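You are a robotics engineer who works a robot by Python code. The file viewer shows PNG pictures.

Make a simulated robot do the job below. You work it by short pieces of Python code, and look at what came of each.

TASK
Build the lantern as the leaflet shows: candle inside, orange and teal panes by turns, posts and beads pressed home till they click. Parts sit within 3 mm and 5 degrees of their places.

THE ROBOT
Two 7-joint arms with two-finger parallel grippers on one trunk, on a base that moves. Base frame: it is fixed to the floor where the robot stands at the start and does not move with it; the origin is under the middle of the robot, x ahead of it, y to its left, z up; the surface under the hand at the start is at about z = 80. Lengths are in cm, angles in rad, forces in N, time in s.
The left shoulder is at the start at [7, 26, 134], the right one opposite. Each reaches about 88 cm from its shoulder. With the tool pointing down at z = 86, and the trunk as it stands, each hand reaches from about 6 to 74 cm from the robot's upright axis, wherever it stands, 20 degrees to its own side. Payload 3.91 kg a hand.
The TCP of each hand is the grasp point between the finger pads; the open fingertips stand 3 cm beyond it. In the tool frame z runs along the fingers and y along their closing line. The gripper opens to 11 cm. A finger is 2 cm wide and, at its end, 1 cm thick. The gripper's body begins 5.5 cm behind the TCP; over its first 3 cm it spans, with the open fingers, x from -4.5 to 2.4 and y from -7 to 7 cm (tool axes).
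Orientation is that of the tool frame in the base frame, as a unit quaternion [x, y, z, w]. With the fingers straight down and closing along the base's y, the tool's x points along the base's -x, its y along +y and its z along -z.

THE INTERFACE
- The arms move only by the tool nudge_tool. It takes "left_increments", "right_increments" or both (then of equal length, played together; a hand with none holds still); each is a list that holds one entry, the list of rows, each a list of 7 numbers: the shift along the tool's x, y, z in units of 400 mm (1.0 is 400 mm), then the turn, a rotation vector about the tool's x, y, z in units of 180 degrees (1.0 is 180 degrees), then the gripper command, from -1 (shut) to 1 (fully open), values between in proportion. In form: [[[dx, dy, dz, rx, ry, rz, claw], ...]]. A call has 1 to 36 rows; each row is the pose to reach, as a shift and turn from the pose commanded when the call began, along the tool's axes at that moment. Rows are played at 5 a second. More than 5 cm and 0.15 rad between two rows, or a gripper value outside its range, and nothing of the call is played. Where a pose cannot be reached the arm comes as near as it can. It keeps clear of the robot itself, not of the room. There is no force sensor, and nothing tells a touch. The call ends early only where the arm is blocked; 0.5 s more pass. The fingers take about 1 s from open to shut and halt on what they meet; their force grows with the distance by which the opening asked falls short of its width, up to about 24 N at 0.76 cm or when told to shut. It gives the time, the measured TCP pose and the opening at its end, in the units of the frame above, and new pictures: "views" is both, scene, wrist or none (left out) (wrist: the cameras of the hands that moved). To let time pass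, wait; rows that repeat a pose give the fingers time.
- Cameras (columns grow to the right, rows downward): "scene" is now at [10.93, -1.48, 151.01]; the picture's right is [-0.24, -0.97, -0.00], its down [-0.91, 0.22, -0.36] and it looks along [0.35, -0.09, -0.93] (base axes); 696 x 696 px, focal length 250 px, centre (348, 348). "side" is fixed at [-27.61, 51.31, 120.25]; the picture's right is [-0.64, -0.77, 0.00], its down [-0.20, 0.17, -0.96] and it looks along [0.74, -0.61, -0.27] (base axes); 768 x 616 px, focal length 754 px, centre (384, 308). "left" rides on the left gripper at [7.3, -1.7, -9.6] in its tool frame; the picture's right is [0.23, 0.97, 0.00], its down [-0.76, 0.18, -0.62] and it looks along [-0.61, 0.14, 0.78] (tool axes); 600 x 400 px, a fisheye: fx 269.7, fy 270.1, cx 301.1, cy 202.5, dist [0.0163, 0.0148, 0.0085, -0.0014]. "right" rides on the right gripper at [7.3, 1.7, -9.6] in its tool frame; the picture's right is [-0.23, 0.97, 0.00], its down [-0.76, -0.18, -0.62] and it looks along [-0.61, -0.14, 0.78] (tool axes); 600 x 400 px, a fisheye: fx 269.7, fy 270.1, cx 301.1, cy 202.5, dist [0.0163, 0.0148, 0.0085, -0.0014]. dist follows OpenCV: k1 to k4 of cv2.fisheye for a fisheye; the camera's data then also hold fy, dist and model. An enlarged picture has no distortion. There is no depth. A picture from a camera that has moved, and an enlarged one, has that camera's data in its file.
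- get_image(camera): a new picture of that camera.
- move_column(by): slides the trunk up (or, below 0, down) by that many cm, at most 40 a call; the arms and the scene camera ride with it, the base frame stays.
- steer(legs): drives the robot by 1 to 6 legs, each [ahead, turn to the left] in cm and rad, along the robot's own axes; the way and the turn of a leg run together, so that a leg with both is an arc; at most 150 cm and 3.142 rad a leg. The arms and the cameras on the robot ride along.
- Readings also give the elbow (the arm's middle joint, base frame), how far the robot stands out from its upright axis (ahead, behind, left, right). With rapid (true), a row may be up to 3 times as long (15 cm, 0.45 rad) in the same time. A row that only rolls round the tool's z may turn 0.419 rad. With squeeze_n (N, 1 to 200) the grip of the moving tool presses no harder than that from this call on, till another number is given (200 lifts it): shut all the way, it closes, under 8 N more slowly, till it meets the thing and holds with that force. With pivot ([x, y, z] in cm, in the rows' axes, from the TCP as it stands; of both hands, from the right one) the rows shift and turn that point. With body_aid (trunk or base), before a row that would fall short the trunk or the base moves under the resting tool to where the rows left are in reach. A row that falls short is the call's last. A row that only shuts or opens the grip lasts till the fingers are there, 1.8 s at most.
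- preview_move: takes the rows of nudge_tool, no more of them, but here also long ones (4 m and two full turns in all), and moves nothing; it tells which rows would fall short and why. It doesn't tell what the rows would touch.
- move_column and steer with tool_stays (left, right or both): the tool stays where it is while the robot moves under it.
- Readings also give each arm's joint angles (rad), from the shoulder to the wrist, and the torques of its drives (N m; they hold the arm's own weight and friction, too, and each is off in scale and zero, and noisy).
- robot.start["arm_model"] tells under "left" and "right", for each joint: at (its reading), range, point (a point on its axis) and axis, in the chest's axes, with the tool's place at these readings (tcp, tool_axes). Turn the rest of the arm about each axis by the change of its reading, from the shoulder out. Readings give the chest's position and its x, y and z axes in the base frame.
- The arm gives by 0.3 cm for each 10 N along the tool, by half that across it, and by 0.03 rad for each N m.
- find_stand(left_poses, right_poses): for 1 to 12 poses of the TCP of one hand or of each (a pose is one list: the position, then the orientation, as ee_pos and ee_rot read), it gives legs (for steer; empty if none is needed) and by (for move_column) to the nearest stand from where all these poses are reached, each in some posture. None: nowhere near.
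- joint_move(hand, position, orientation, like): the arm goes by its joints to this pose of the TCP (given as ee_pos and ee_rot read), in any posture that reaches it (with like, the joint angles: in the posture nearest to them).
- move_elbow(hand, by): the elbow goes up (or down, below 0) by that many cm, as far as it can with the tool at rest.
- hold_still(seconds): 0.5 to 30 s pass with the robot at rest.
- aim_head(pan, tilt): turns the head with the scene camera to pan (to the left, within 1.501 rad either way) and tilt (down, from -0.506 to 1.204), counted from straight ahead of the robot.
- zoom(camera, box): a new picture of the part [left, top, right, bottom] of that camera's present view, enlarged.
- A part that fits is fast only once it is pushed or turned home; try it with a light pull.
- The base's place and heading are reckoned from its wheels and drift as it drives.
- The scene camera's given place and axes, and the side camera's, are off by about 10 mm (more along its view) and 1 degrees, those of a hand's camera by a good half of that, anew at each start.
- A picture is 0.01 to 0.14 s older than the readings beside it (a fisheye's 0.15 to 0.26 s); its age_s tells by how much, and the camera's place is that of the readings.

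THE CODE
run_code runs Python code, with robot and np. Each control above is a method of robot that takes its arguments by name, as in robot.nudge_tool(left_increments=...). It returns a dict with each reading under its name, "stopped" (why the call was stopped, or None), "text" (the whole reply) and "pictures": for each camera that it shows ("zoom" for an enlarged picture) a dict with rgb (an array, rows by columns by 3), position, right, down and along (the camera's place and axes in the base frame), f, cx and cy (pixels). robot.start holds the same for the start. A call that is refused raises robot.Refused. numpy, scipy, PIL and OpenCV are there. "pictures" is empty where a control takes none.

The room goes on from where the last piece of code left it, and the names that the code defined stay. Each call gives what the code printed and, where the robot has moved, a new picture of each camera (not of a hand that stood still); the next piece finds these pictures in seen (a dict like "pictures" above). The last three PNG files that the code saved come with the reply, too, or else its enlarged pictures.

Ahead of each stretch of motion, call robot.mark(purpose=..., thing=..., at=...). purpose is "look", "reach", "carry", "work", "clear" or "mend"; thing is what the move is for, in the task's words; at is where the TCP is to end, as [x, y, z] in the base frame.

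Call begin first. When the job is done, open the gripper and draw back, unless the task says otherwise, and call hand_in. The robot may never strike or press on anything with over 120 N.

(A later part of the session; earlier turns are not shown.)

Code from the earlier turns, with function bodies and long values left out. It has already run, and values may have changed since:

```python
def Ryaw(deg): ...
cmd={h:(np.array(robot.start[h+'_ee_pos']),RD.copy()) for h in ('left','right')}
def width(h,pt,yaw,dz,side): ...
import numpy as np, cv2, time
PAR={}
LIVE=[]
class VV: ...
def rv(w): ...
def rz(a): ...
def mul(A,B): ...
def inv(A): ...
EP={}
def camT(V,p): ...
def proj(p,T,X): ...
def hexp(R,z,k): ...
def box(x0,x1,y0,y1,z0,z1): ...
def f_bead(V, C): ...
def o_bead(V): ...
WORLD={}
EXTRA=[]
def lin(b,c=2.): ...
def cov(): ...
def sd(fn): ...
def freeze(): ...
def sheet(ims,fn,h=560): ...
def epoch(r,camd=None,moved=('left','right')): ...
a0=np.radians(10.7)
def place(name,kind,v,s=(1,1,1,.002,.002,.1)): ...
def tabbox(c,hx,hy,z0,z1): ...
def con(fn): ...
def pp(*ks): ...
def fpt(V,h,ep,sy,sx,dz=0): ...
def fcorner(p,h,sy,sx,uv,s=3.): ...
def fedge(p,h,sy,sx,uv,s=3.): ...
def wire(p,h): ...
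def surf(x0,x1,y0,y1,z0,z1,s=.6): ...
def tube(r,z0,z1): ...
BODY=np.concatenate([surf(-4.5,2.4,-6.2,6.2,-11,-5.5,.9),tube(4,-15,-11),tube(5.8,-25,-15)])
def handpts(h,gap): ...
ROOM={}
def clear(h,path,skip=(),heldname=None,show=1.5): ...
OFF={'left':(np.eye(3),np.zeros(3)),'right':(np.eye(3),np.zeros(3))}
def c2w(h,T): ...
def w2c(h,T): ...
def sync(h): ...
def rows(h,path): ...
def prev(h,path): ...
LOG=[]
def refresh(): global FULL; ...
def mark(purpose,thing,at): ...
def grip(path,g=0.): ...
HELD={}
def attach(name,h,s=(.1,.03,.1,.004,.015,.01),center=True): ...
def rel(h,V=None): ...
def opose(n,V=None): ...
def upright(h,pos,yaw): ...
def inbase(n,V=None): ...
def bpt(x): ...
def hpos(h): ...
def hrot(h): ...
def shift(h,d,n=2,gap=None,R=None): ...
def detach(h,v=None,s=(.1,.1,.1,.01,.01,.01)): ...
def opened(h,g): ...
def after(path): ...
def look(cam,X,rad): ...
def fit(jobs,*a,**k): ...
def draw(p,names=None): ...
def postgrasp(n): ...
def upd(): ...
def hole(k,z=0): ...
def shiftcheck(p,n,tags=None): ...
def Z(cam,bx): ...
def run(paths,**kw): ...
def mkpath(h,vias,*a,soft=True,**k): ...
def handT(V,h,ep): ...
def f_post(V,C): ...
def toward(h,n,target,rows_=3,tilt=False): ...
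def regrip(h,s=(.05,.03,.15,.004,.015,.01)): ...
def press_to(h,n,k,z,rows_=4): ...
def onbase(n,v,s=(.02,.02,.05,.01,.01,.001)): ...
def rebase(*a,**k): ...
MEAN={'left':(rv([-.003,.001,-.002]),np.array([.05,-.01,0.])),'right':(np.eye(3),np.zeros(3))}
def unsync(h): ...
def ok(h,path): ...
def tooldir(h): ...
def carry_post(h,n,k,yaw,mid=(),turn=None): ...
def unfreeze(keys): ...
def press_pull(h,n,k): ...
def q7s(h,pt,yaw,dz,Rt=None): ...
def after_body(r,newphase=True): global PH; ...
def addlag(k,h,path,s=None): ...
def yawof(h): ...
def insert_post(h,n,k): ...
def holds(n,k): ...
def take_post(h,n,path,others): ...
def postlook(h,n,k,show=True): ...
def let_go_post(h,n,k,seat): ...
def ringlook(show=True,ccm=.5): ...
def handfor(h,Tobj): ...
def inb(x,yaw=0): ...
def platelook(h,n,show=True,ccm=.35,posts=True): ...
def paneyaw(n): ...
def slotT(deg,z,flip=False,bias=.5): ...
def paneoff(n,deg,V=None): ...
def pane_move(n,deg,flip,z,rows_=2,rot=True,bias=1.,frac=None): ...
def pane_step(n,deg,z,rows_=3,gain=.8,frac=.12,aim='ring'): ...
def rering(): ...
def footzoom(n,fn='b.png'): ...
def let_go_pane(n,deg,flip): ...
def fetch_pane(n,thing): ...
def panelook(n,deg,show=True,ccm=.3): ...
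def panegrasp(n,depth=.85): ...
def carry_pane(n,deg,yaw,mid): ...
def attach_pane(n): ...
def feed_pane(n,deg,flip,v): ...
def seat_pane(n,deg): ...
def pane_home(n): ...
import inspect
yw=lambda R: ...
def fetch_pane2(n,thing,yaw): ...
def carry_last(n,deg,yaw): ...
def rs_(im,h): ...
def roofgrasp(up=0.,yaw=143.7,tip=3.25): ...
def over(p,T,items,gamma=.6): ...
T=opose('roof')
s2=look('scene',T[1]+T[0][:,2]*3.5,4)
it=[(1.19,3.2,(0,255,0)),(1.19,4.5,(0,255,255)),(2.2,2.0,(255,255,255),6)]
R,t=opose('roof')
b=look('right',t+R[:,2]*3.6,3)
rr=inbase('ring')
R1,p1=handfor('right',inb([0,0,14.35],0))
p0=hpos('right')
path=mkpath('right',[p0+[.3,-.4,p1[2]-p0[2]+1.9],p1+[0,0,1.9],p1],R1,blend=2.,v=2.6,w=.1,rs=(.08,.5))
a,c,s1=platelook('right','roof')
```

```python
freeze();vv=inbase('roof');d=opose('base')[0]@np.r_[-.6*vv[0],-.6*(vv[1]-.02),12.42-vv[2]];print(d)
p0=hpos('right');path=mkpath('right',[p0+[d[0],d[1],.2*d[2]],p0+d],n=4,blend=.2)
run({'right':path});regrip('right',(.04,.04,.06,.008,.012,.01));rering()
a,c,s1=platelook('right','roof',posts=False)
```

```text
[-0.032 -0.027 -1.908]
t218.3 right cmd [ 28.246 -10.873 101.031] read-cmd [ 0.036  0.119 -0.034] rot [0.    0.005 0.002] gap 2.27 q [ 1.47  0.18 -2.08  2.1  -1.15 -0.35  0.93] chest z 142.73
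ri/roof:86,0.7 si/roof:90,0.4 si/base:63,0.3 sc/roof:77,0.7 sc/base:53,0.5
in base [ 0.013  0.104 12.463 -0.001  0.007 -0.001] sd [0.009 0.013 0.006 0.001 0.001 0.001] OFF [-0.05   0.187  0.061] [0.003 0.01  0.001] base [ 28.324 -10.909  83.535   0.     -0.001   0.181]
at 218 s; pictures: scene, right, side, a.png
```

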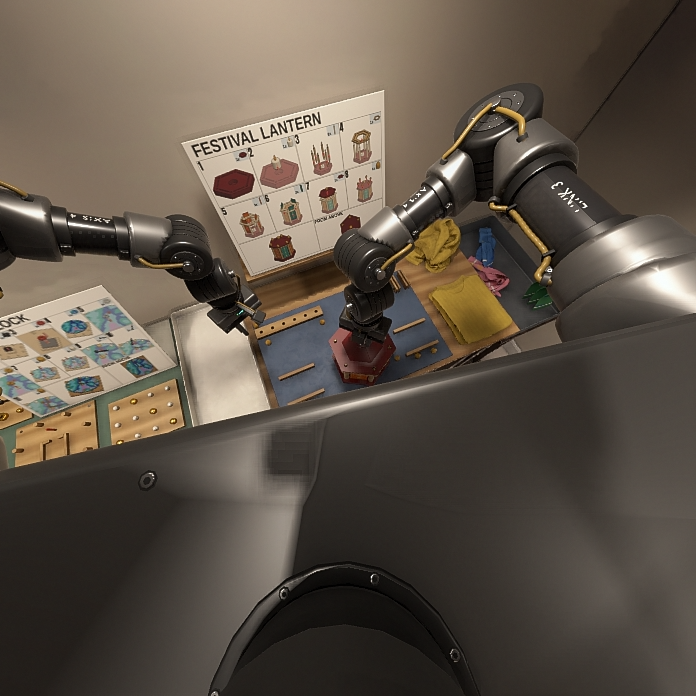

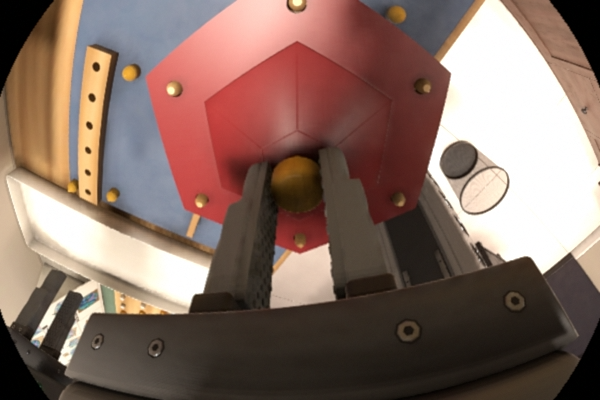

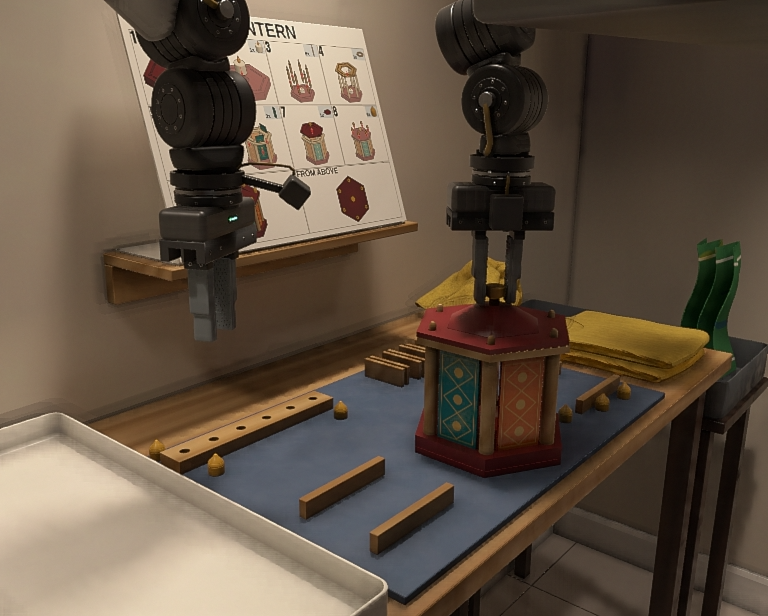

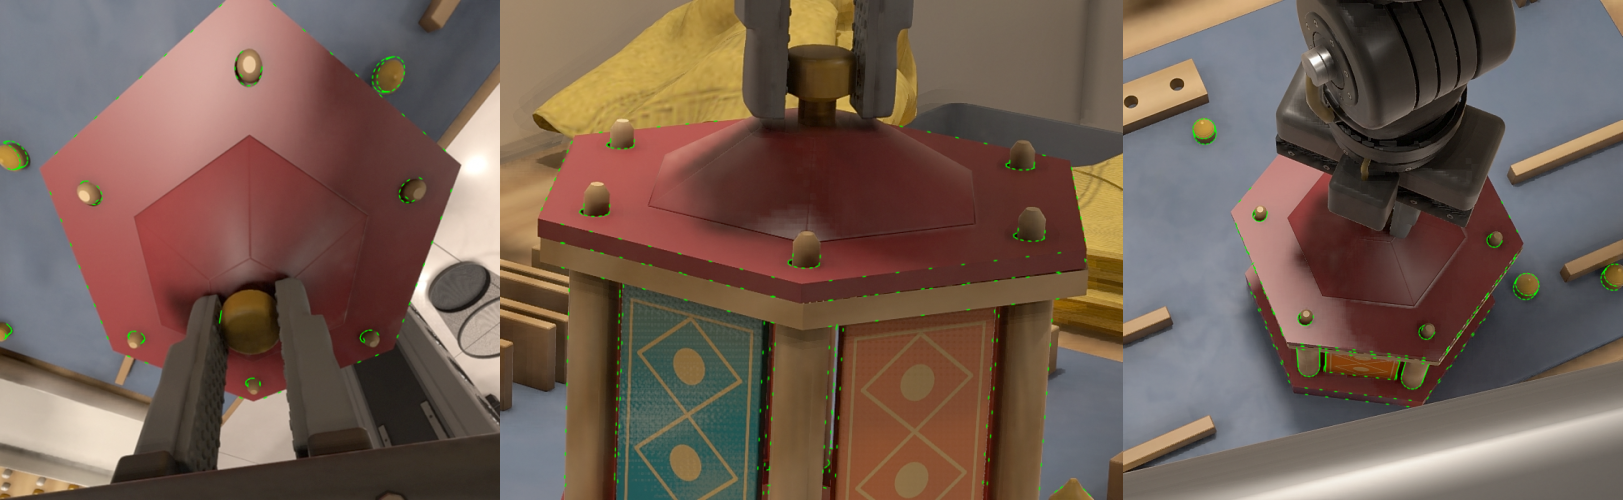

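```python
LIVE[:]=[];mark('clear','roof',hpos('right')+[0,0,3.5]);run({'right':opened('right',3.4)});HELD.pop('right');refresh();rering()
onbase('roof',np.r_[0,.05,12.405,0,0,0],(.06,.06,.06,.005,.005,.008))
a,c,s1=platelook('right','roof',show=False,posts=False);LIVE[:]=[];unsync('right')
Bs=['B%d'%i for i in range(1,7)]
for n in Bs: print(n,opose(n)[1])
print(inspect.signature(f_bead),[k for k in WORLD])
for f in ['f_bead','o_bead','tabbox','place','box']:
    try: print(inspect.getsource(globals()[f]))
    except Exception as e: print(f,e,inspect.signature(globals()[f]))
z1=look('side',opose('B2')[1],2.2);z2=look('side',opose('B1')[1],3);z3=look('side',opose('B5')[1],5)
sheet([draw(c),draw(z1),draw(z2),draw(z3)],'a.png',420)
```

```text
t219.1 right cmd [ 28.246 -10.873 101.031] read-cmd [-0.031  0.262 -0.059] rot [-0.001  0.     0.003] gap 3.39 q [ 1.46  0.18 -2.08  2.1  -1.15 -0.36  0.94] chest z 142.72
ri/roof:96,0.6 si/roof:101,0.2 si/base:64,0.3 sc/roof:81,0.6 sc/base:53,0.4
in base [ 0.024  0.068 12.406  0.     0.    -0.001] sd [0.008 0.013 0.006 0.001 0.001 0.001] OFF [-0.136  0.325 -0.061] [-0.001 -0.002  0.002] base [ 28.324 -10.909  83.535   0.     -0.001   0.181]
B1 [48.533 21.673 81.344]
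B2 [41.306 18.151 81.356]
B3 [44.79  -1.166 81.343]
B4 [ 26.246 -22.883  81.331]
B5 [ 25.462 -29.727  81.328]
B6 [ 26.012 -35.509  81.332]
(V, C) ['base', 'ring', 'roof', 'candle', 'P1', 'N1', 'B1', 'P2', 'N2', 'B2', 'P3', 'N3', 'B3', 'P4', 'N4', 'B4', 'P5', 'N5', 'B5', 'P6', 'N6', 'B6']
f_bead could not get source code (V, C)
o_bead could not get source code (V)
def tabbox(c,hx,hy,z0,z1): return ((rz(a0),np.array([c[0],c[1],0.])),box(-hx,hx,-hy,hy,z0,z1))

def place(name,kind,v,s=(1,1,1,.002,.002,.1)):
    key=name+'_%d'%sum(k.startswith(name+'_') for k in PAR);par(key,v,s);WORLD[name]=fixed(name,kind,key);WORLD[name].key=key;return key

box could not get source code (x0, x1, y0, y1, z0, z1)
at 219 s; pictures: scene, right, side
```

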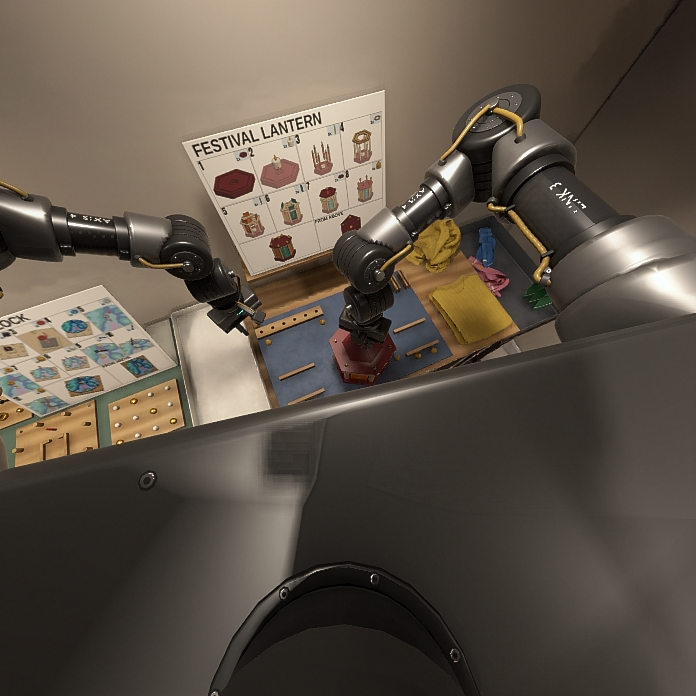

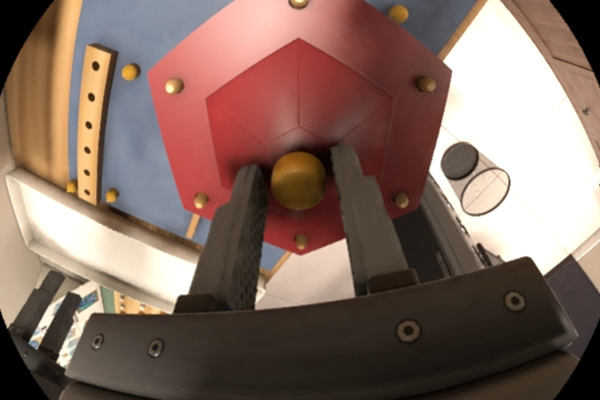

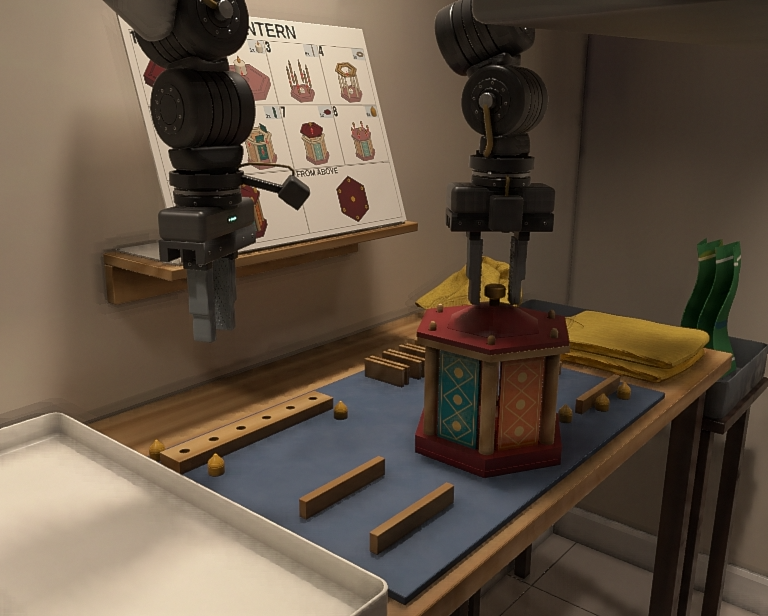

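```python
print([None if z is None else z['rgb'].shape for z in (c,z1,z2,z3)])
sheet([draw(c),draw(z1),draw(z2),draw(z3)],'b.png',420)
```

```text
[(616, 768, 3), (616, 768, 3), (616, 768, 3), (616, 768, 3)]
at 219 s; pictures: none, as the robot has not moved
```

```python
sheet([draw(c),draw(z1)],'a.png',480);sheet([draw(z2),draw(z3)],'b.png',480)
```

```text
at 219 s; pictures: a.png, b.png
```

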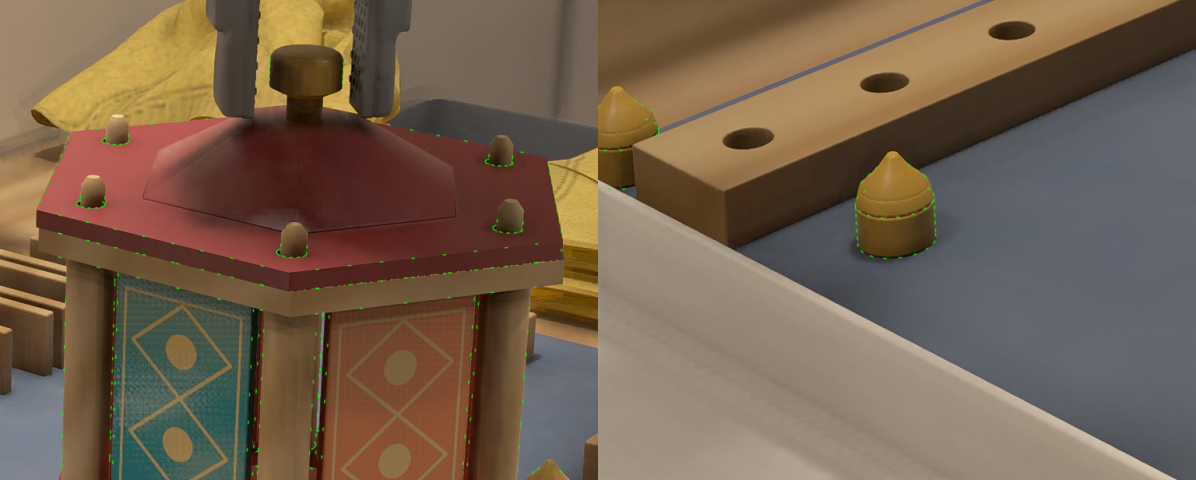

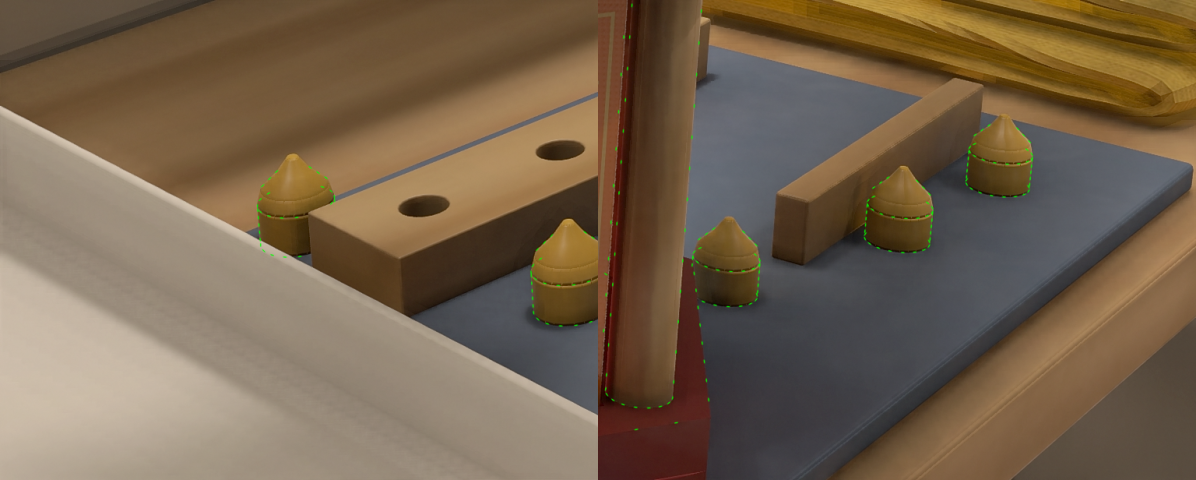

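```python
print({k:(v[0][1],np.round(v[1][1] if isinstance(v[1],tuple) else v[1],2).tolist()) for k,v in ROOM.items()})
print(a0,len(EXTRA))
for z in np.arange(-34,-4,2.):
    m=(BODY[:,2]>=z)&(BODY[:,2]<z+2)
    if m.any(): print(z,BODY[m,:2].min(0),BODY[m,:2].max(0))
def hdots(p,h,gamma=.7):
    im=np.ascontiguousarray((255*(p['rgb']/255.)**gamma).astype(np.uint8));V=VV();C=camT(V,p);R,t=handT(V,h,max(EP))
    Q=handpts(h,EP[max(EP)][h]['gap'])@R.T+t
    hull=proj(p,C,Q)
    for x in hull: cv2.circle(im,(int(x[0]),int(x[1])),1,(0,255,0),-1)
    return im
refresh();q1=look('side',hpos('right')+[0,0,9],14);q2=look('side',hpos('left')+[0,0,9],14)
sheet([hdots(q1,'right'),hdots(q2,'left')],'a.png',600)
```

```text
{'shelf': (array([0., 0., 0.]), [39.2, 70.0, 7.0, -54.1, 102.0, -100.6]), 'leaflet': (array([0., 0., 0.]), [37.2, 70.0, 5.5, -24.74, 132.0, -102.0]), 'tray': (array([0., 0., 0.]), [-15.5, 66.0, 45.0, -10.0, 84.4, -80.0]), 'mat': (array([0., 0., 0.]), [70.0, 70.0, 45.0, -10.0, 81.34, -70.0]), 'rack': (array([47.139, 10.03 ,  0.   ]), [12.0, 1.75, 12.0, 1.75, 82.95, -80.0]), 'prack.1': (array([ 51.231, -14.52 ,   0.   ]), [1.0, 3.05, 1.0, 3.05, 83.94, -80.0]), 'prack.2': (array([ 51.963, -18.449,   0.   ]), [1.0, 3.05, 1.0, 3.05, 83.94, -80.0]), 'prack.3': (array([ 52.712, -22.372,   0.   ]), [1.0, 3.05, 1.0, 3.05, 83.94, -80.0]), 'prack.4': (array([ 53.455, -26.301,   0.   ]), [1.0, 3.05, 1.0, 3.05, 83.94, -80.0]), 'prack.5': (array([ 54.17 , -30.211,   0.   ]), [1.0, 3.05, 1.0, 3.05, 83.94, -80.0]), 'prack.6': (array([ 54.913, -34.144,   0.   ]), [1.0, 3.05, 1.0, 3.05, 83.94, -80.0])}
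0.18675022996339324 7
-26.0 [-5.8 -5.8] [5.8 5.8]
-24.0 [-5.8 -5.8] [5.8 5.8]
-22.0 [-5.8 -5.8] [5.8 5.8]
-20.0 [-5.8 -5.8] [5.8 5.8]
-18.0 [-5.8 -5.8] [5.8 5.8]
-16.0 [-5.8 -5.8] [5.8 5.8]
-14.0 [-4. -4.] [4. 4.]
-12.0 [-4.5 -6.2] [4.  6.2]
-10.0 [-4.5 -6.2] [2.4 6.2]
-8.0 [-4.5 -6.2] [2.4 6.2]
-6.0 [-4.5 -6.2] [2.4 6.2]
at 219 s; pictures: a.png
```

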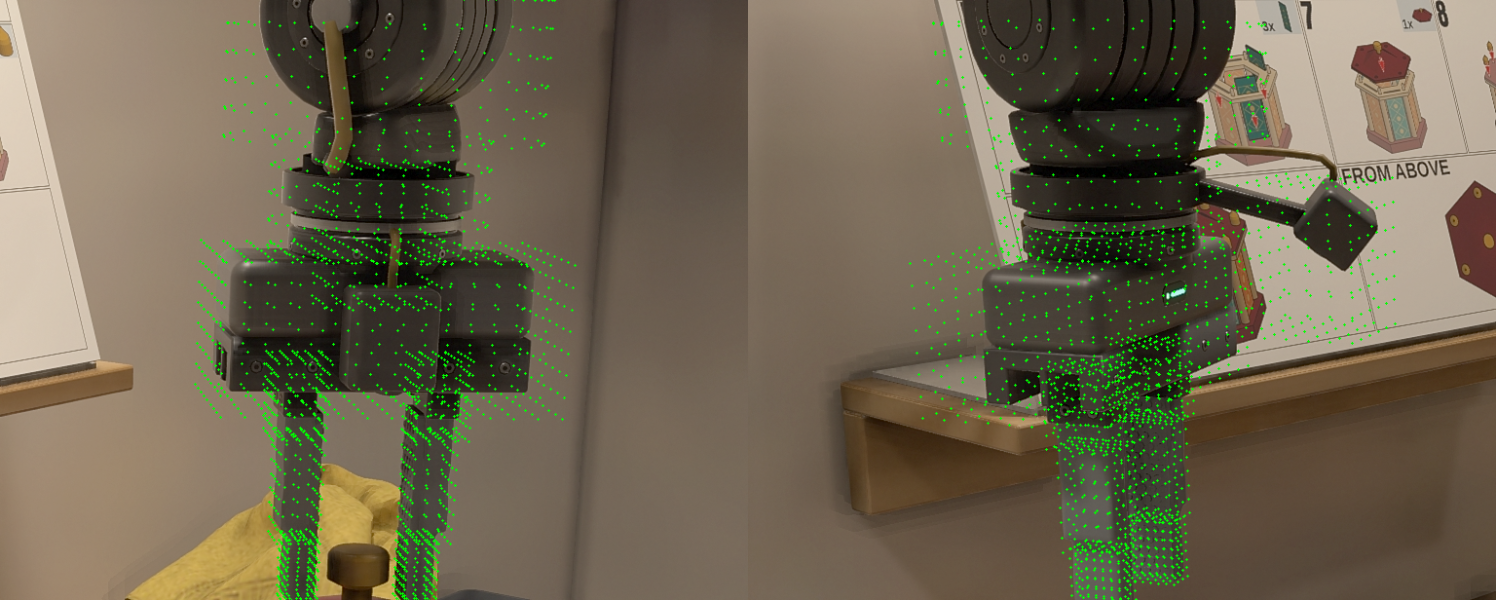

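```python
def boxdraw(p,boxes,gamma=.7):
    im=np.ascontiguousarray((255*(p['rgb']/255.)**gamma).astype(np.uint8));V=VV();C=camT(V,p)
    for (c,hx,hy,z0,z1,yaw) in boxes:
        Rb=rz(yaw);K=np.array([[sx*hx,sy*hy,0] for sx,sy in((1,1),(1,-1),(-1,-1),(-1,1),(1,1))])@Rb.T+[c[0],c[1],0]
        for z,col in((z0,(0,255,255)),(z1,(0,255,0))):
            uv=proj(p,C,K+[0,0,z])-.5;cv2.polylines(im,[(uv*16).astype(np.int32)],False,col,1,cv2.LINE_AA,4)
    return im
sA=look('scene',np.array([27,-30,82.]),8.5);sB=look('side',np.array([27,-30,82.]),6)
sC=look('scene',np.array([45,18,82.]),7);sD=look('side',np.array([45,18,82.]),7)
fit([(sA,'B4'),(sA,'B5'),(sA,'B6'),(sB,'B4'),(sB,'B5'),(sB,'B6'),(sC,'B1'),(sC,'B2'),(sD,'B1'),(sD,'B2')])
for n in Bs: print(n,opose(n)[1])
BAR=[(27.3,-31.4),.4,6.,81.34,82.94,a0];RACK=[(47.139,10.03),1.75,12.,81.34,82.95,a0]
sheet([boxdraw(sA,[BAR]),boxdraw(sB,[BAR])],'a.png',640);sheet([boxdraw(sC,[RACK]),boxdraw(sD,[RACK])],'b.png',640)
```

```text
sc/B4:35,0.4 sc/B5:36,0.7 sc/B6:36,0.5 si/B4:31,0.6 si/B5:37,0.5 si/B6:37,0.5 sc/B2:35,0.4 si/B1:24,0.9 si/B2:36,0.5
B1 [48.533 21.675 81.345]
B2 [41.304 18.151 81.357]
B3 [44.79  -1.166 81.344]
B4 [ 26.24  -22.881  81.332]
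B5 [ 25.458 -29.729  81.328]
B6 [ 26.011 -35.518  81.33 ]
at 219 s; pictures: a.png, b.png
```

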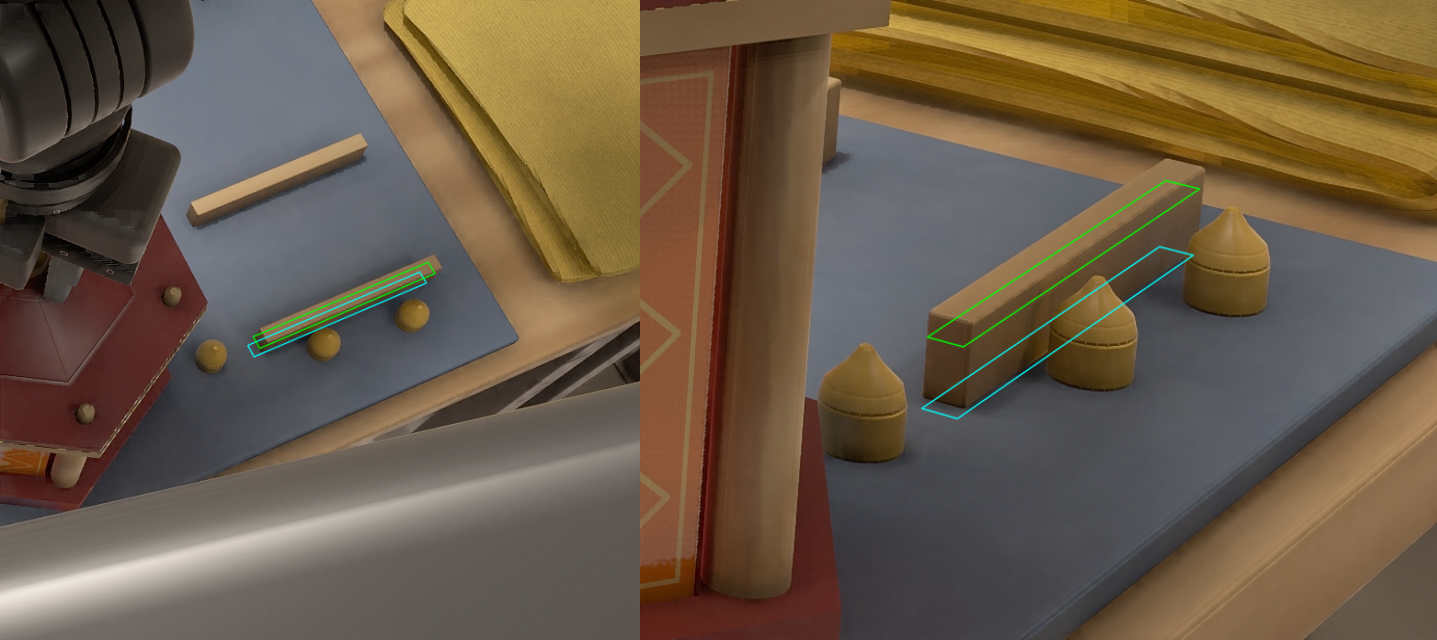

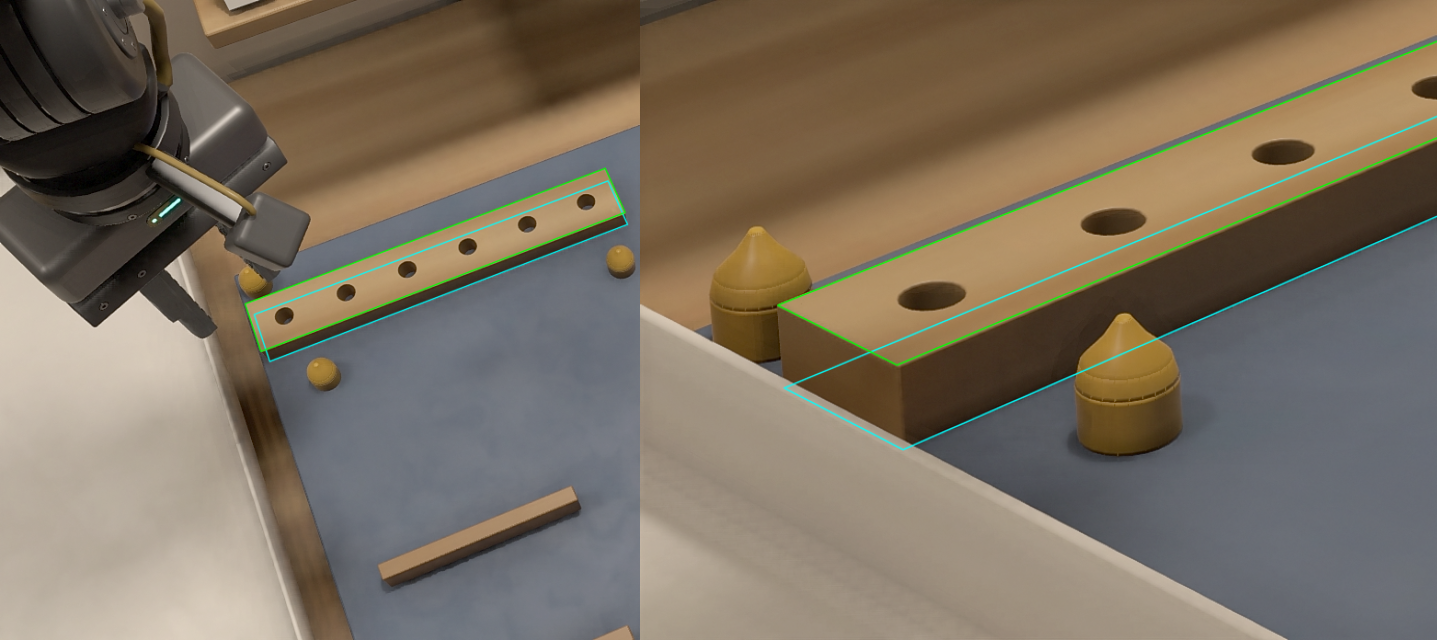

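```python
from scipy.optimize import least_squares
V=VV();CA=camT(V,sA);CB=camT(V,sB);kA=sA['rgb'].shape[0]/640;kB=sB['rgb'].shape[0]/640
obs=[(sA,CA,kA,0,(-1,1,1),(266,341)),(sA,CA,kA,0,(1,1,1),(261,330)),(sA,CA,kA,0,(1,-1,1),(435,255)),(sA,CA,kA,0,(-1,-1,1),(441,266)),
     (sB,CB,kB,640,(1,1,1),(929,313)),(sB,CB,kB,640,(-1,1,1),(967,322)),(sB,CB,kB,640,(-1,-1,1),(1205,169)),(sB,CB,kB,640,(1,-1,1),(1168,159)),(sB,CB,kB,640,(1,1,0),(924,397)),(sB,CB,kB,640,(-1,1,0),(966,407))]
def res_(x):
    o=[]
    for p,C,k,ox,s,uv in obs:
        X=rz(x[5])@np.array([s[0]*x[2],s[1]*x[3],0])+[x[0],x[1],x[4] if s[2] else 81.33]
        o+=list((proj(p,C,X[None])[0]/k+[ox,0]-uv)*(1 if ox==0 else .4))
    return o
sol=least_squares(res_,[27.5,-31.7,.5,6,83.3,a0]);print(sol.x,np.abs(sol.fun).max())
x=sol.x;BAR=[(x[0],x[1]),x[2],x[3],81.33,x[4],x[5]]
ROOM['bar1']=((rz(x[5]),np.array([x[0],x[1],0.])),box(-x[2],x[2],-x[3],x[3],80,x[4]))
u_=np.array([np.cos(a0),np.sin(a0),0]);v_=np.array([-np.sin(a0),np.cos(a0),0])
for n in ('B4','B5','B6'): print(n,(opose(n)[1]-[x[0],x[1],0])@u_,(opose(n)[1]-[x[0],x[1],0])@v_)
for n in ('B1','B2','B3'): print(n,(opose(n)[1]-[47.139,10.03,0])@u_,(opose(n)[1]-[47.139,10.03,0])@v_,'table',opose(n)[1]@u_,opose(n)[1]@v_)
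c2=np.array([x[0],x[1],0])+9.0*u_
sheet([boxdraw(sA,[BAR,[(c2[0],c2[1]),x[2],x[3],81.33,x[4],x[5]]]),boxdraw(sB,[BAR])],'a.png',500)
print(ROOM['rack'], o_bead(VV()))
```

```text
[ 27.559 -31.833   0.418   5.97   83.268   0.186] 1.8354935594766175
B4 0.36650953571043055 9.04093288811079
B5 -1.6739333606779936 2.4572683733335707
B6 -2.2043698380464605 -3.333359828293369
B1 3.5313979574180054 11.183880460322431 table 51.713018726004826 12.287348226994167
B2 -4.225443625979799 9.062988991448194 table 43.95617714260702 10.16645675811993
B3 -4.387302005113622 -10.565272214886052 table 43.7943187634732 -9.461804448214314
((array([[ 0.983, -0.186,  0.   ],
       [ 0.186,  0.983,  0.   ],
       [ 0.   ,  0.   ,  1.   ]]), array([47.139, 10.03 ,  0.   ])), (array([[ 0., -1.,  0.],
       [ 1., -0.,  0.],
       [ 0.,  1.,  0.],
       [-1., -0.,  0.],
       [ 0.,  0.,  1.],
       [ 0.,  0., -1.]]), array([ 12.   ,   1.75 ,  12.   ,   1.75 ,  82.945, -80.   ]))) [(array([[ 0.981,  0.195,  0.   ],
       [ 0.831,  0.556,  0.   ],
       [ 0.556,  0.831,  0.   ],
       [ 0.195,  0.981,  0.   ],
       [-0.195,  0.981,  0.   ],
       [-0.556,  0.831,  0.   ],
       [-0.831,  0.556,  0.   ],
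       [-0.981,  0.195,  0.   ],
       [-0.981, -0.195,  0.   ],
       [-0.831, -0.556,  0.   ],
       [-0.556, -0.831,  0.   ],
       [-0.195, -0.981,  0.   ],
       [ 0.195, -0.981,  0.   ],
       [ 0.556, -0.831,  0.   ],
       [ 0.831, -0.556,  0.   ],
       [ 0.981, -0.195,  0.   ],
       [ 0.   ,  0.   ,  1.   ],
       [ 0.   ,  0.   , -1.   ]]), array([0.872, 0.872, 0.872, 0.872, 0.872, 0.872, 0.872, 0.872, 0.872, 0.872, 0.872, 0.872, 0.872, 0.872, 0.872, 0.872, 1.026, 0.   ])), (array([[ 0.981,  0.195,  0.   ],
       [ 0.831,  0.556,  0.   ],
       [ 0.556,  0.831,  0.   ],
       [ 0.195,  0.981,  0.   ],
       [-0.195,  0.981,  0.   ],
       [-0.556,  0.831,  0.   ],
       [-0.831,  0.556,  0.   ],
       [-0.981,  0.195,  0.   ],
       [-0.981, -0.195,  0.   ],
       [-0.831, -0.556,  0.   ],
       [-0.556, -0.831,  0.   ],
       [-0.195, -0.981,  0.   ],
       [ 0.195, -0.981,  0.   ],
       [ 0.556, -0.831,  0.   ],
       [ 0.831, -0.556,  0.   ],
       [ 0.981, -0.195,  0.   ],
       [ 0.   ,  0.   ,  1.   ],
       [ 0.   ,  0.   , -1.   ]]), array([ 0.612,  0.612,  0.612,  0.612,  0.612,  0.612,  0.612,  0.612,  0.612,  0.612,  0.612,  0.612,  0.612,  0.612,  0.612,  0.612,  1.576, -1.026]))]
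at 219 s; pictures: a.png
```

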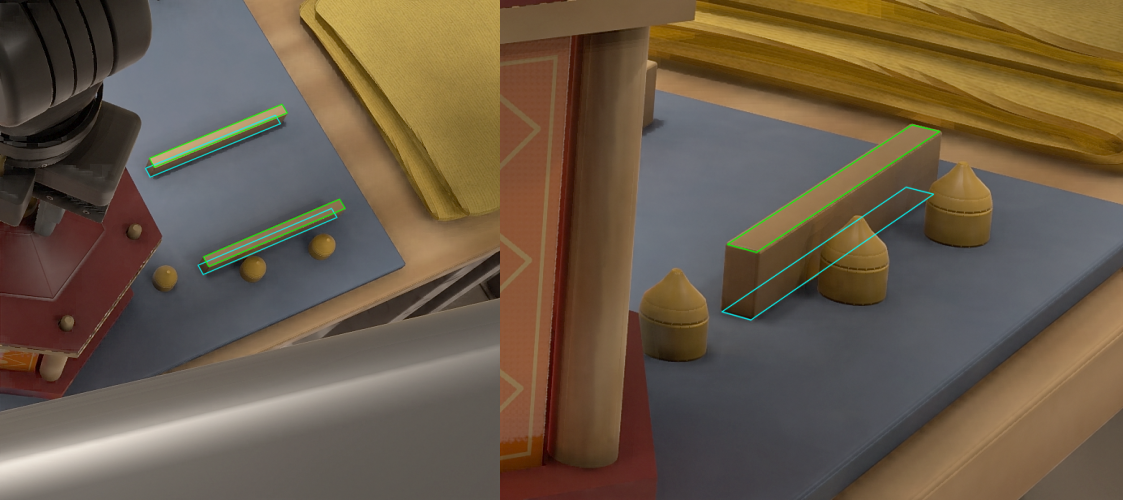

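```python
ROOM['bar2']=((rz(x[5]),np.array([c2[0],c2[1],0.])),box(-x[2],x[2],-x[3],x[3],80,x[4]))
r_=LOG[-1] if False else None
print(EP[max(EP)]['left'].keys(), cmd['left'][0], yawof('left'))
for n in ('B1','B2','B3'):
    p=opose(n)[1]+[7,0,2.7];print('L',n,[(y,int(width('left',p,y,8.8,-1))) for y in (10,20,30,45,60,100,130,190)])
for k in (0,1,2,3):
    for z in (15.1,18.5):
        p=hole(k,z)+[7,0,0];print('L k',k,z,[(y,int(width('left',p,y,8.8,-1))) for y in (10,20,30,45,60,100,130,190)])
for n in ('B4','B5','B6','B3'):
    p=opose(n)[1]+[7,0,2.7];print('R',n,[(y,int(width('right',p,y,8.8,1))) for y in (10,30,60,100,130,190,230)])
for k in (3,4,5,0):
    for z in (15.1,18.5):
        p=hole(k,z)+[7,0,0];print('R k',k,z,[(y,int(width('right',p,y,8.8,1))) for y in (10,30,60,100,130,190,230)])
TR=lambda y0,z:[tuple((40*u_+(y0+10)*v_)[:2]),20,10,81.0,z,a0]
sheet([boxdraw(sC,[TR(15.5,84.4)]),boxdraw(sD,[TR(15.5,84.4)])],'a.png',560)
```

```text
dict_keys(['p_read', 'R_read', 'p_cam', 'R_cam', 'p', 'R', 'gap', 'par', 'ph']) [ 39.45  18.01 100.  ] 34.99999999999998
L B1 [(10, 18), (20, 13), (30, 9), (45, 10), (60, 13), (100, 33), (130, 45), (190, 31)]
L B2 [(10, 9), (20, 5), (30, 6), (45, 11), (60, 20), (100, 40), (130, 49), (190, 33)]
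L B3 [(10, 0), (20, 0), (30, 4), (45, 9), (60, 15), (100, 15), (130, 15), (190, 15)]
L k 0 15.1 [(10, 9), (20, 15), (30, 15), (45, 15), (60, 15), (100, 15), (130, 16), (190, 15)]
L k 0 18.5 [(10, 12), (20, 14), (30, 14), (45, 14), (60, 14), (100, 14), (130, 14), (190, 14)]
L k 1 15.1 [(10, 18), (20, 18), (30, 17), (45, 18), (60, 18), (100, 17), (130, 18), (190, 18)]
L k 1 18.5 [(10, 17), (20, 18), (30, 17), (45, 18), (60, 17), (100, 17), (130, 17), (190, 18)]
L k 2 15.1 [(10, 11), (20, 12), (30, 11), (45, 12), (60, 11), (100, 12), (130, 12), (190, 12)]
L k 2 18.5 [(10, 11), (20, 11), (30, 11), (45, 11), (60, 11), (100, 12), (130, 12), (190, 12)]
L k 3 15.1 [(10, 0), (20, 1), (30, 1), (45, 1), (60, 0), (100, 1), (130, 1), (190, 0)]
L k 3 18.5 [(10, 0), (20, 0), (30, 0), (45, 0), (60, 0), (100, 0), (130, 0), (190, 0)]
R B4 [(10, 29), (30, 30), (60, 29), (100, 30), (130, 30), (190, 29), (230, 30)]
R B5 [(10, 34), (30, 34), (60, 34), (100, 34), (130, 34), (190, 34), (230, 34)]
R B6 [(10, 37), (30, 37), (60, 37), (100, 37), (130, 35), (190, 37), (230, 26)]
R B3 [(10, 41), (30, 40), (60, 38), (100, 36), (130, 34), (190, 40), (230, 24)]
R k 3 15.1 [(10, 0), (30, 0), (60, 15), (100, 14), (130, 14), (190, 15), (230, 14)]
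R k 3 18.5 [(10, 0), (30, 0), (60, 15), (100, 15), (130, 15), (190, 15), (230, 15)]
R k 4 15.1 [(10, 0), (30, 16), (60, 16), (100, 16), (130, 16), (190, 16), (230, 16)]
R k 4 18.5 [(10, 0), (30, 15), (60, 16), (100, 16), (130, 15), (190, 15), (230, 16)]
R k 5 15.1 [(10, 14), (30, 18), (60, 18), (100, 19), (130, 18), (190, 19), (230, 18)]
R k 5 18.5 [(10, 6), (30, 17), (60, 18), (100, 17), (130, 17), (190, 18), (230, 18)]
R k 0 15.1 [(10, 10), (30, 19), (60, 19), (100, 19), (130, 19), (190, 19), (230, 19)]
R k 0 18.5 [(10, 5), (30, 19), (60, 19), (100, 18), (130, 19), (190, 18), (230, 19)]
at 219 s; pictures: a.png
```

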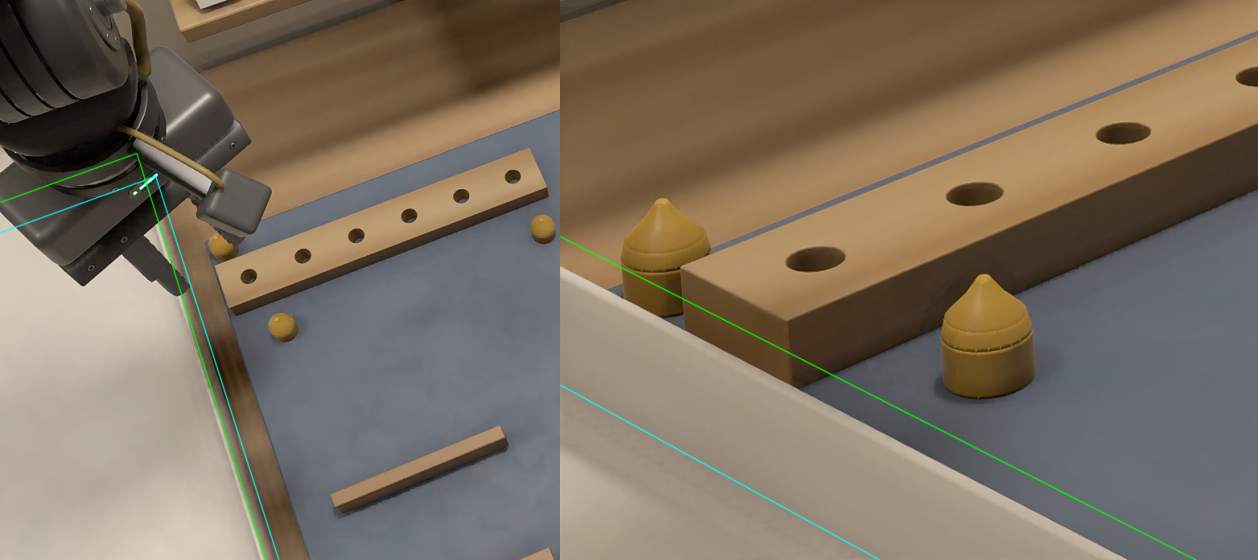

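```python
LIVE[:]=[]
def beadpose(n,yaw,tilt=0.,dx=0.,tipz=.3):
    t=opose(n)[1].copy();t[2]=81.34;tl=np.radians(tilt);R=Ryaw(yaw)@rv([0,-tl,0])
    tip=t+[0,0,.75]+R[:,2]*(.75-tipz)/np.cos(tl)+R[:,0]*dx
    return R,tip-PAR['fing'][0]*R[:,2]
def pegT(k,z):
    R,t=opose('roof');Rb,tb=opose('base');q=hole(k,z);o=inbase('roof')[:2]
    return q+Rb@np.r_[.7*o,0]
def beadoff(n,k,V=None):
    V=V or VV();R,t=mul(inv(opose('roof',V)),opose(n,V));return np.r_[t-hexp(7.6,0,k),R[0,2],R[1,2]]
R1,g=beadpose('B4',100.4,12,0,.42);p0=hpos('right');ax=-R1[:,2]
path=mkpath('right',[p0+[0,0,3.2],g+ax*19.5,g+ax*5,g],R1,2.8,blend=2.5,v=3.,w=.145,rs=(.1,.55),gs=(.15,.6))
print(len(path),g,clear('right',path[1:]),clear('right',path[-1:]))
for i,xx in enumerate(path): print(i,xx[0],clear('right',[xx,xx]))
```

```text
17 [ 26.322 -23.327  84.225] {'mat': 0.21, 'roof': 0.43, 'B4': 0.52, 'ring': 0.87, 'P5': 1.26} {'mat': 0.21, 'B4': 0.52, 'ring': 0.92, 'roof': 1.23, 'P5': 1.26}
0 [ 28.246 -10.873 101.528] {'roof': 0.45}
1 [ 28.244 -10.91  102.98 ] {'roof': 0.43}
2 [ 28.11  -12.822 104.096] {'roof': 1.16}
3 [ 27.91  -15.681 103.954] {'roof': 1.1}
4 [ 27.71  -18.539 103.79 ] {}
5 [ 27.51  -21.397 103.626] {}
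6 [ 27.31  -24.255 103.462] {}
7 [ 27.088 -26.738 102.406] {}
8 [ 26.954 -26.548  99.594] {}
9 [ 26.846 -25.961  96.787] {}
10 [ 26.738 -25.374  93.98 ] {}
11 [ 26.631 -24.787  91.173] {}
12 [ 26.523 -24.2    88.366] {'ring': 0.96, 'roof': 1.3}
13 [ 26.434 -23.715  86.045] {'B4': 0.79, 'ring': 0.87, 'roof': 1.29}
14 [ 26.381 -23.426  84.661] {'B4': 0.52, 'mat': 0.66, 'ring': 0.89, 'roof': 1.27, 'P5': 1.36}
15 [ 26.364 -23.337  84.238] {'mat': 0.24, 'B4': 0.52, 'ring': 0.89, 'roof': 1.24, 'P5': 1.27}
16 [ 26.363 -23.332  84.212] {'mat': 0.21, 'B4': 0.52, 'ring': 0.92, 'roof': 1.23, 'P5': 1.26}
at 219 s; pictures: none, as the robot has not moved
```

```python
ok('right',path);mark('reach','bead',g);run({'right':path})
def atbead(h,n,show=True):
    refresh();t=opose(n)[1];a=look(h,t+[0,0,1],3);c=look('side',t+[0,0,1.5],4)
    fit([(a,n),(c,n)]);sync(h);R,p=mul(inv(handT(VV(),h,max(EP))),opose(n));tipz=(handT(VV(),h,max(EP))[1]+handT(VV(),h,max(EP))[0][:,2]*PAR['fing'][0])[2]-opose(n)[1][2]
    print('bead mid in hand',p+R[:,2]*.75,'tip z',round(tipz,3),'OFF',OFF[h][1],'gap',EP[max(EP)][h]['gap'])
    if show: sheet([draw(a),draw(c)],'a.png',450)
    return tipz
tz=atbead('right','B4')
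```

```text
t222.7 right cmd [ 26.363 -23.332  84.212] read-cmd [-0.119 -0.062  0.136] rot [-0.001 -0.001  0.003] gap 2.83 q [ 1.04  0.66 -2.12  1.77 -0.59 -0.41  0.72] chest z 142.7
ri/B4:38,0.7 si/B4:24,0.4
bead mid in hand [ 0.124 -0.072  2.35 ] tip z 0.609 OFF [-0.12   0.068  0.191] gap 2.83
at 223 s; pictures: scene, right, side, a.png
```

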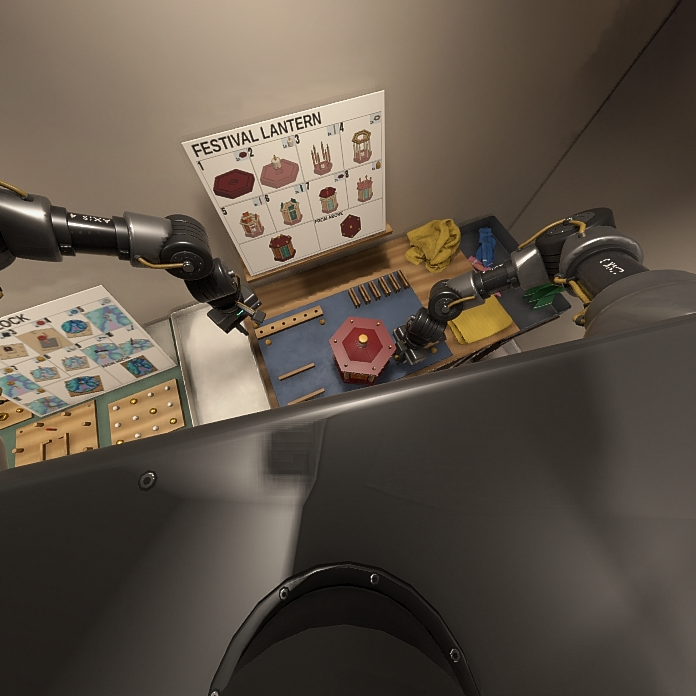

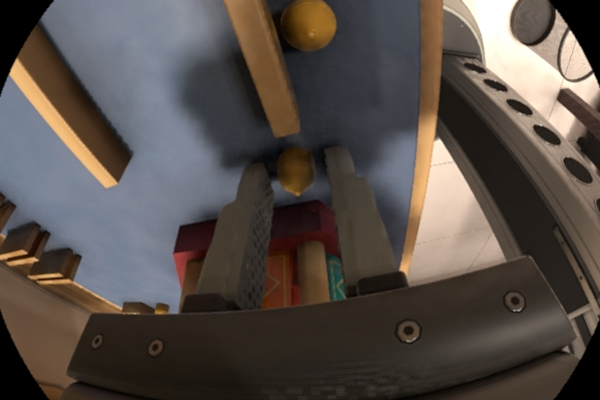

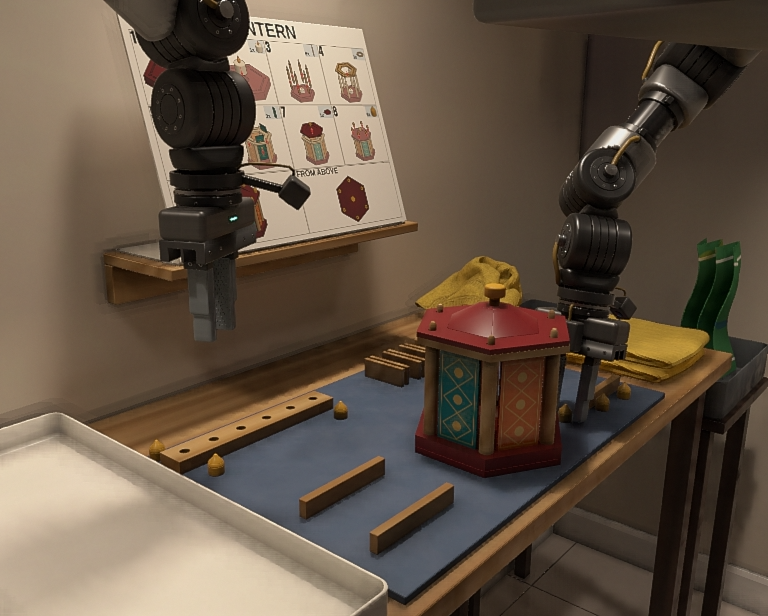

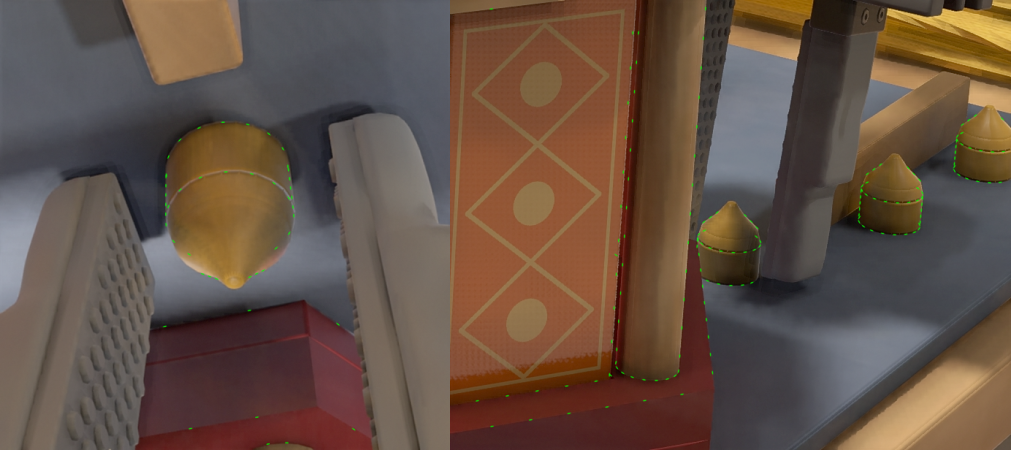

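```python
freeze()
def take_bead(h,n,dz):
    p=mkpath(h,[hpos(h)+[0,0,dz]],n=1,soft=False) if abs(dz)>.04 else []
    run({h:grip(p) if p else opened(h,0.)});refresh()
    attach(n,h,(.06,.02,.08,.004,.015,.001));t=opose(n)[1];a=look(h,t+[0,0,1],3);fit([(a,n)]);LIVE[:]=[];regrip(h,(.05,.02,.06,.004,.015,.001))
    R,p=rel(h);print('rel',p,R[:,2],'gap',EP[max(EP)][h]['gap']);return a
def bead_over(h,n,k,Rh,z=13.75):
    Rr,tr=rel(h);ax=Rh@Rr[:,2];R=rv(np.cross(ax,[0,0,1.]))@Rh;return R,pegT(k,z)-R@tr
a=take_bead('right','B4',-.2)
unsync('right');R1,p1=bead_over('right','B4',4,hrot('right'));p0=hpos('right');ax=-hrot('right')[:,2]
path=mkpath('right',[p0+ax*(p1[2]+1.6-p0[2])/ax[2],p1+[0,0,1.6],p1],R1,blend=1.6,v=3.,w=.145)
print(len(path),p1,clear('right',path[1:],heldname='B4'));sheet([draw(a)],'a.png',400)
```

```text
t223.4 right cmd [ 26.363 -23.332  84.012] read-cmd [-0.128  0.144  0.057] rot [-0.002 -0.001  0.003] gap 1.66 q [ 1.03  0.66 -2.11  1.76 -0.58 -0.41  0.72] chest z 142.7
ri/B4:19,0.4
rel [ 0.331 -0.019  2.722] [-0.196  0.002 -0.981] gap 1.66
14 [ 25.781 -18.248 100.016] {'*P5': 0.7, 'P5': 0.77, 'ring': 0.87, 'roof': 1.26, '*roof': 1.34, 'bar1': 1.47}
at 223 s; pictures: scene, right, side, a.png
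```

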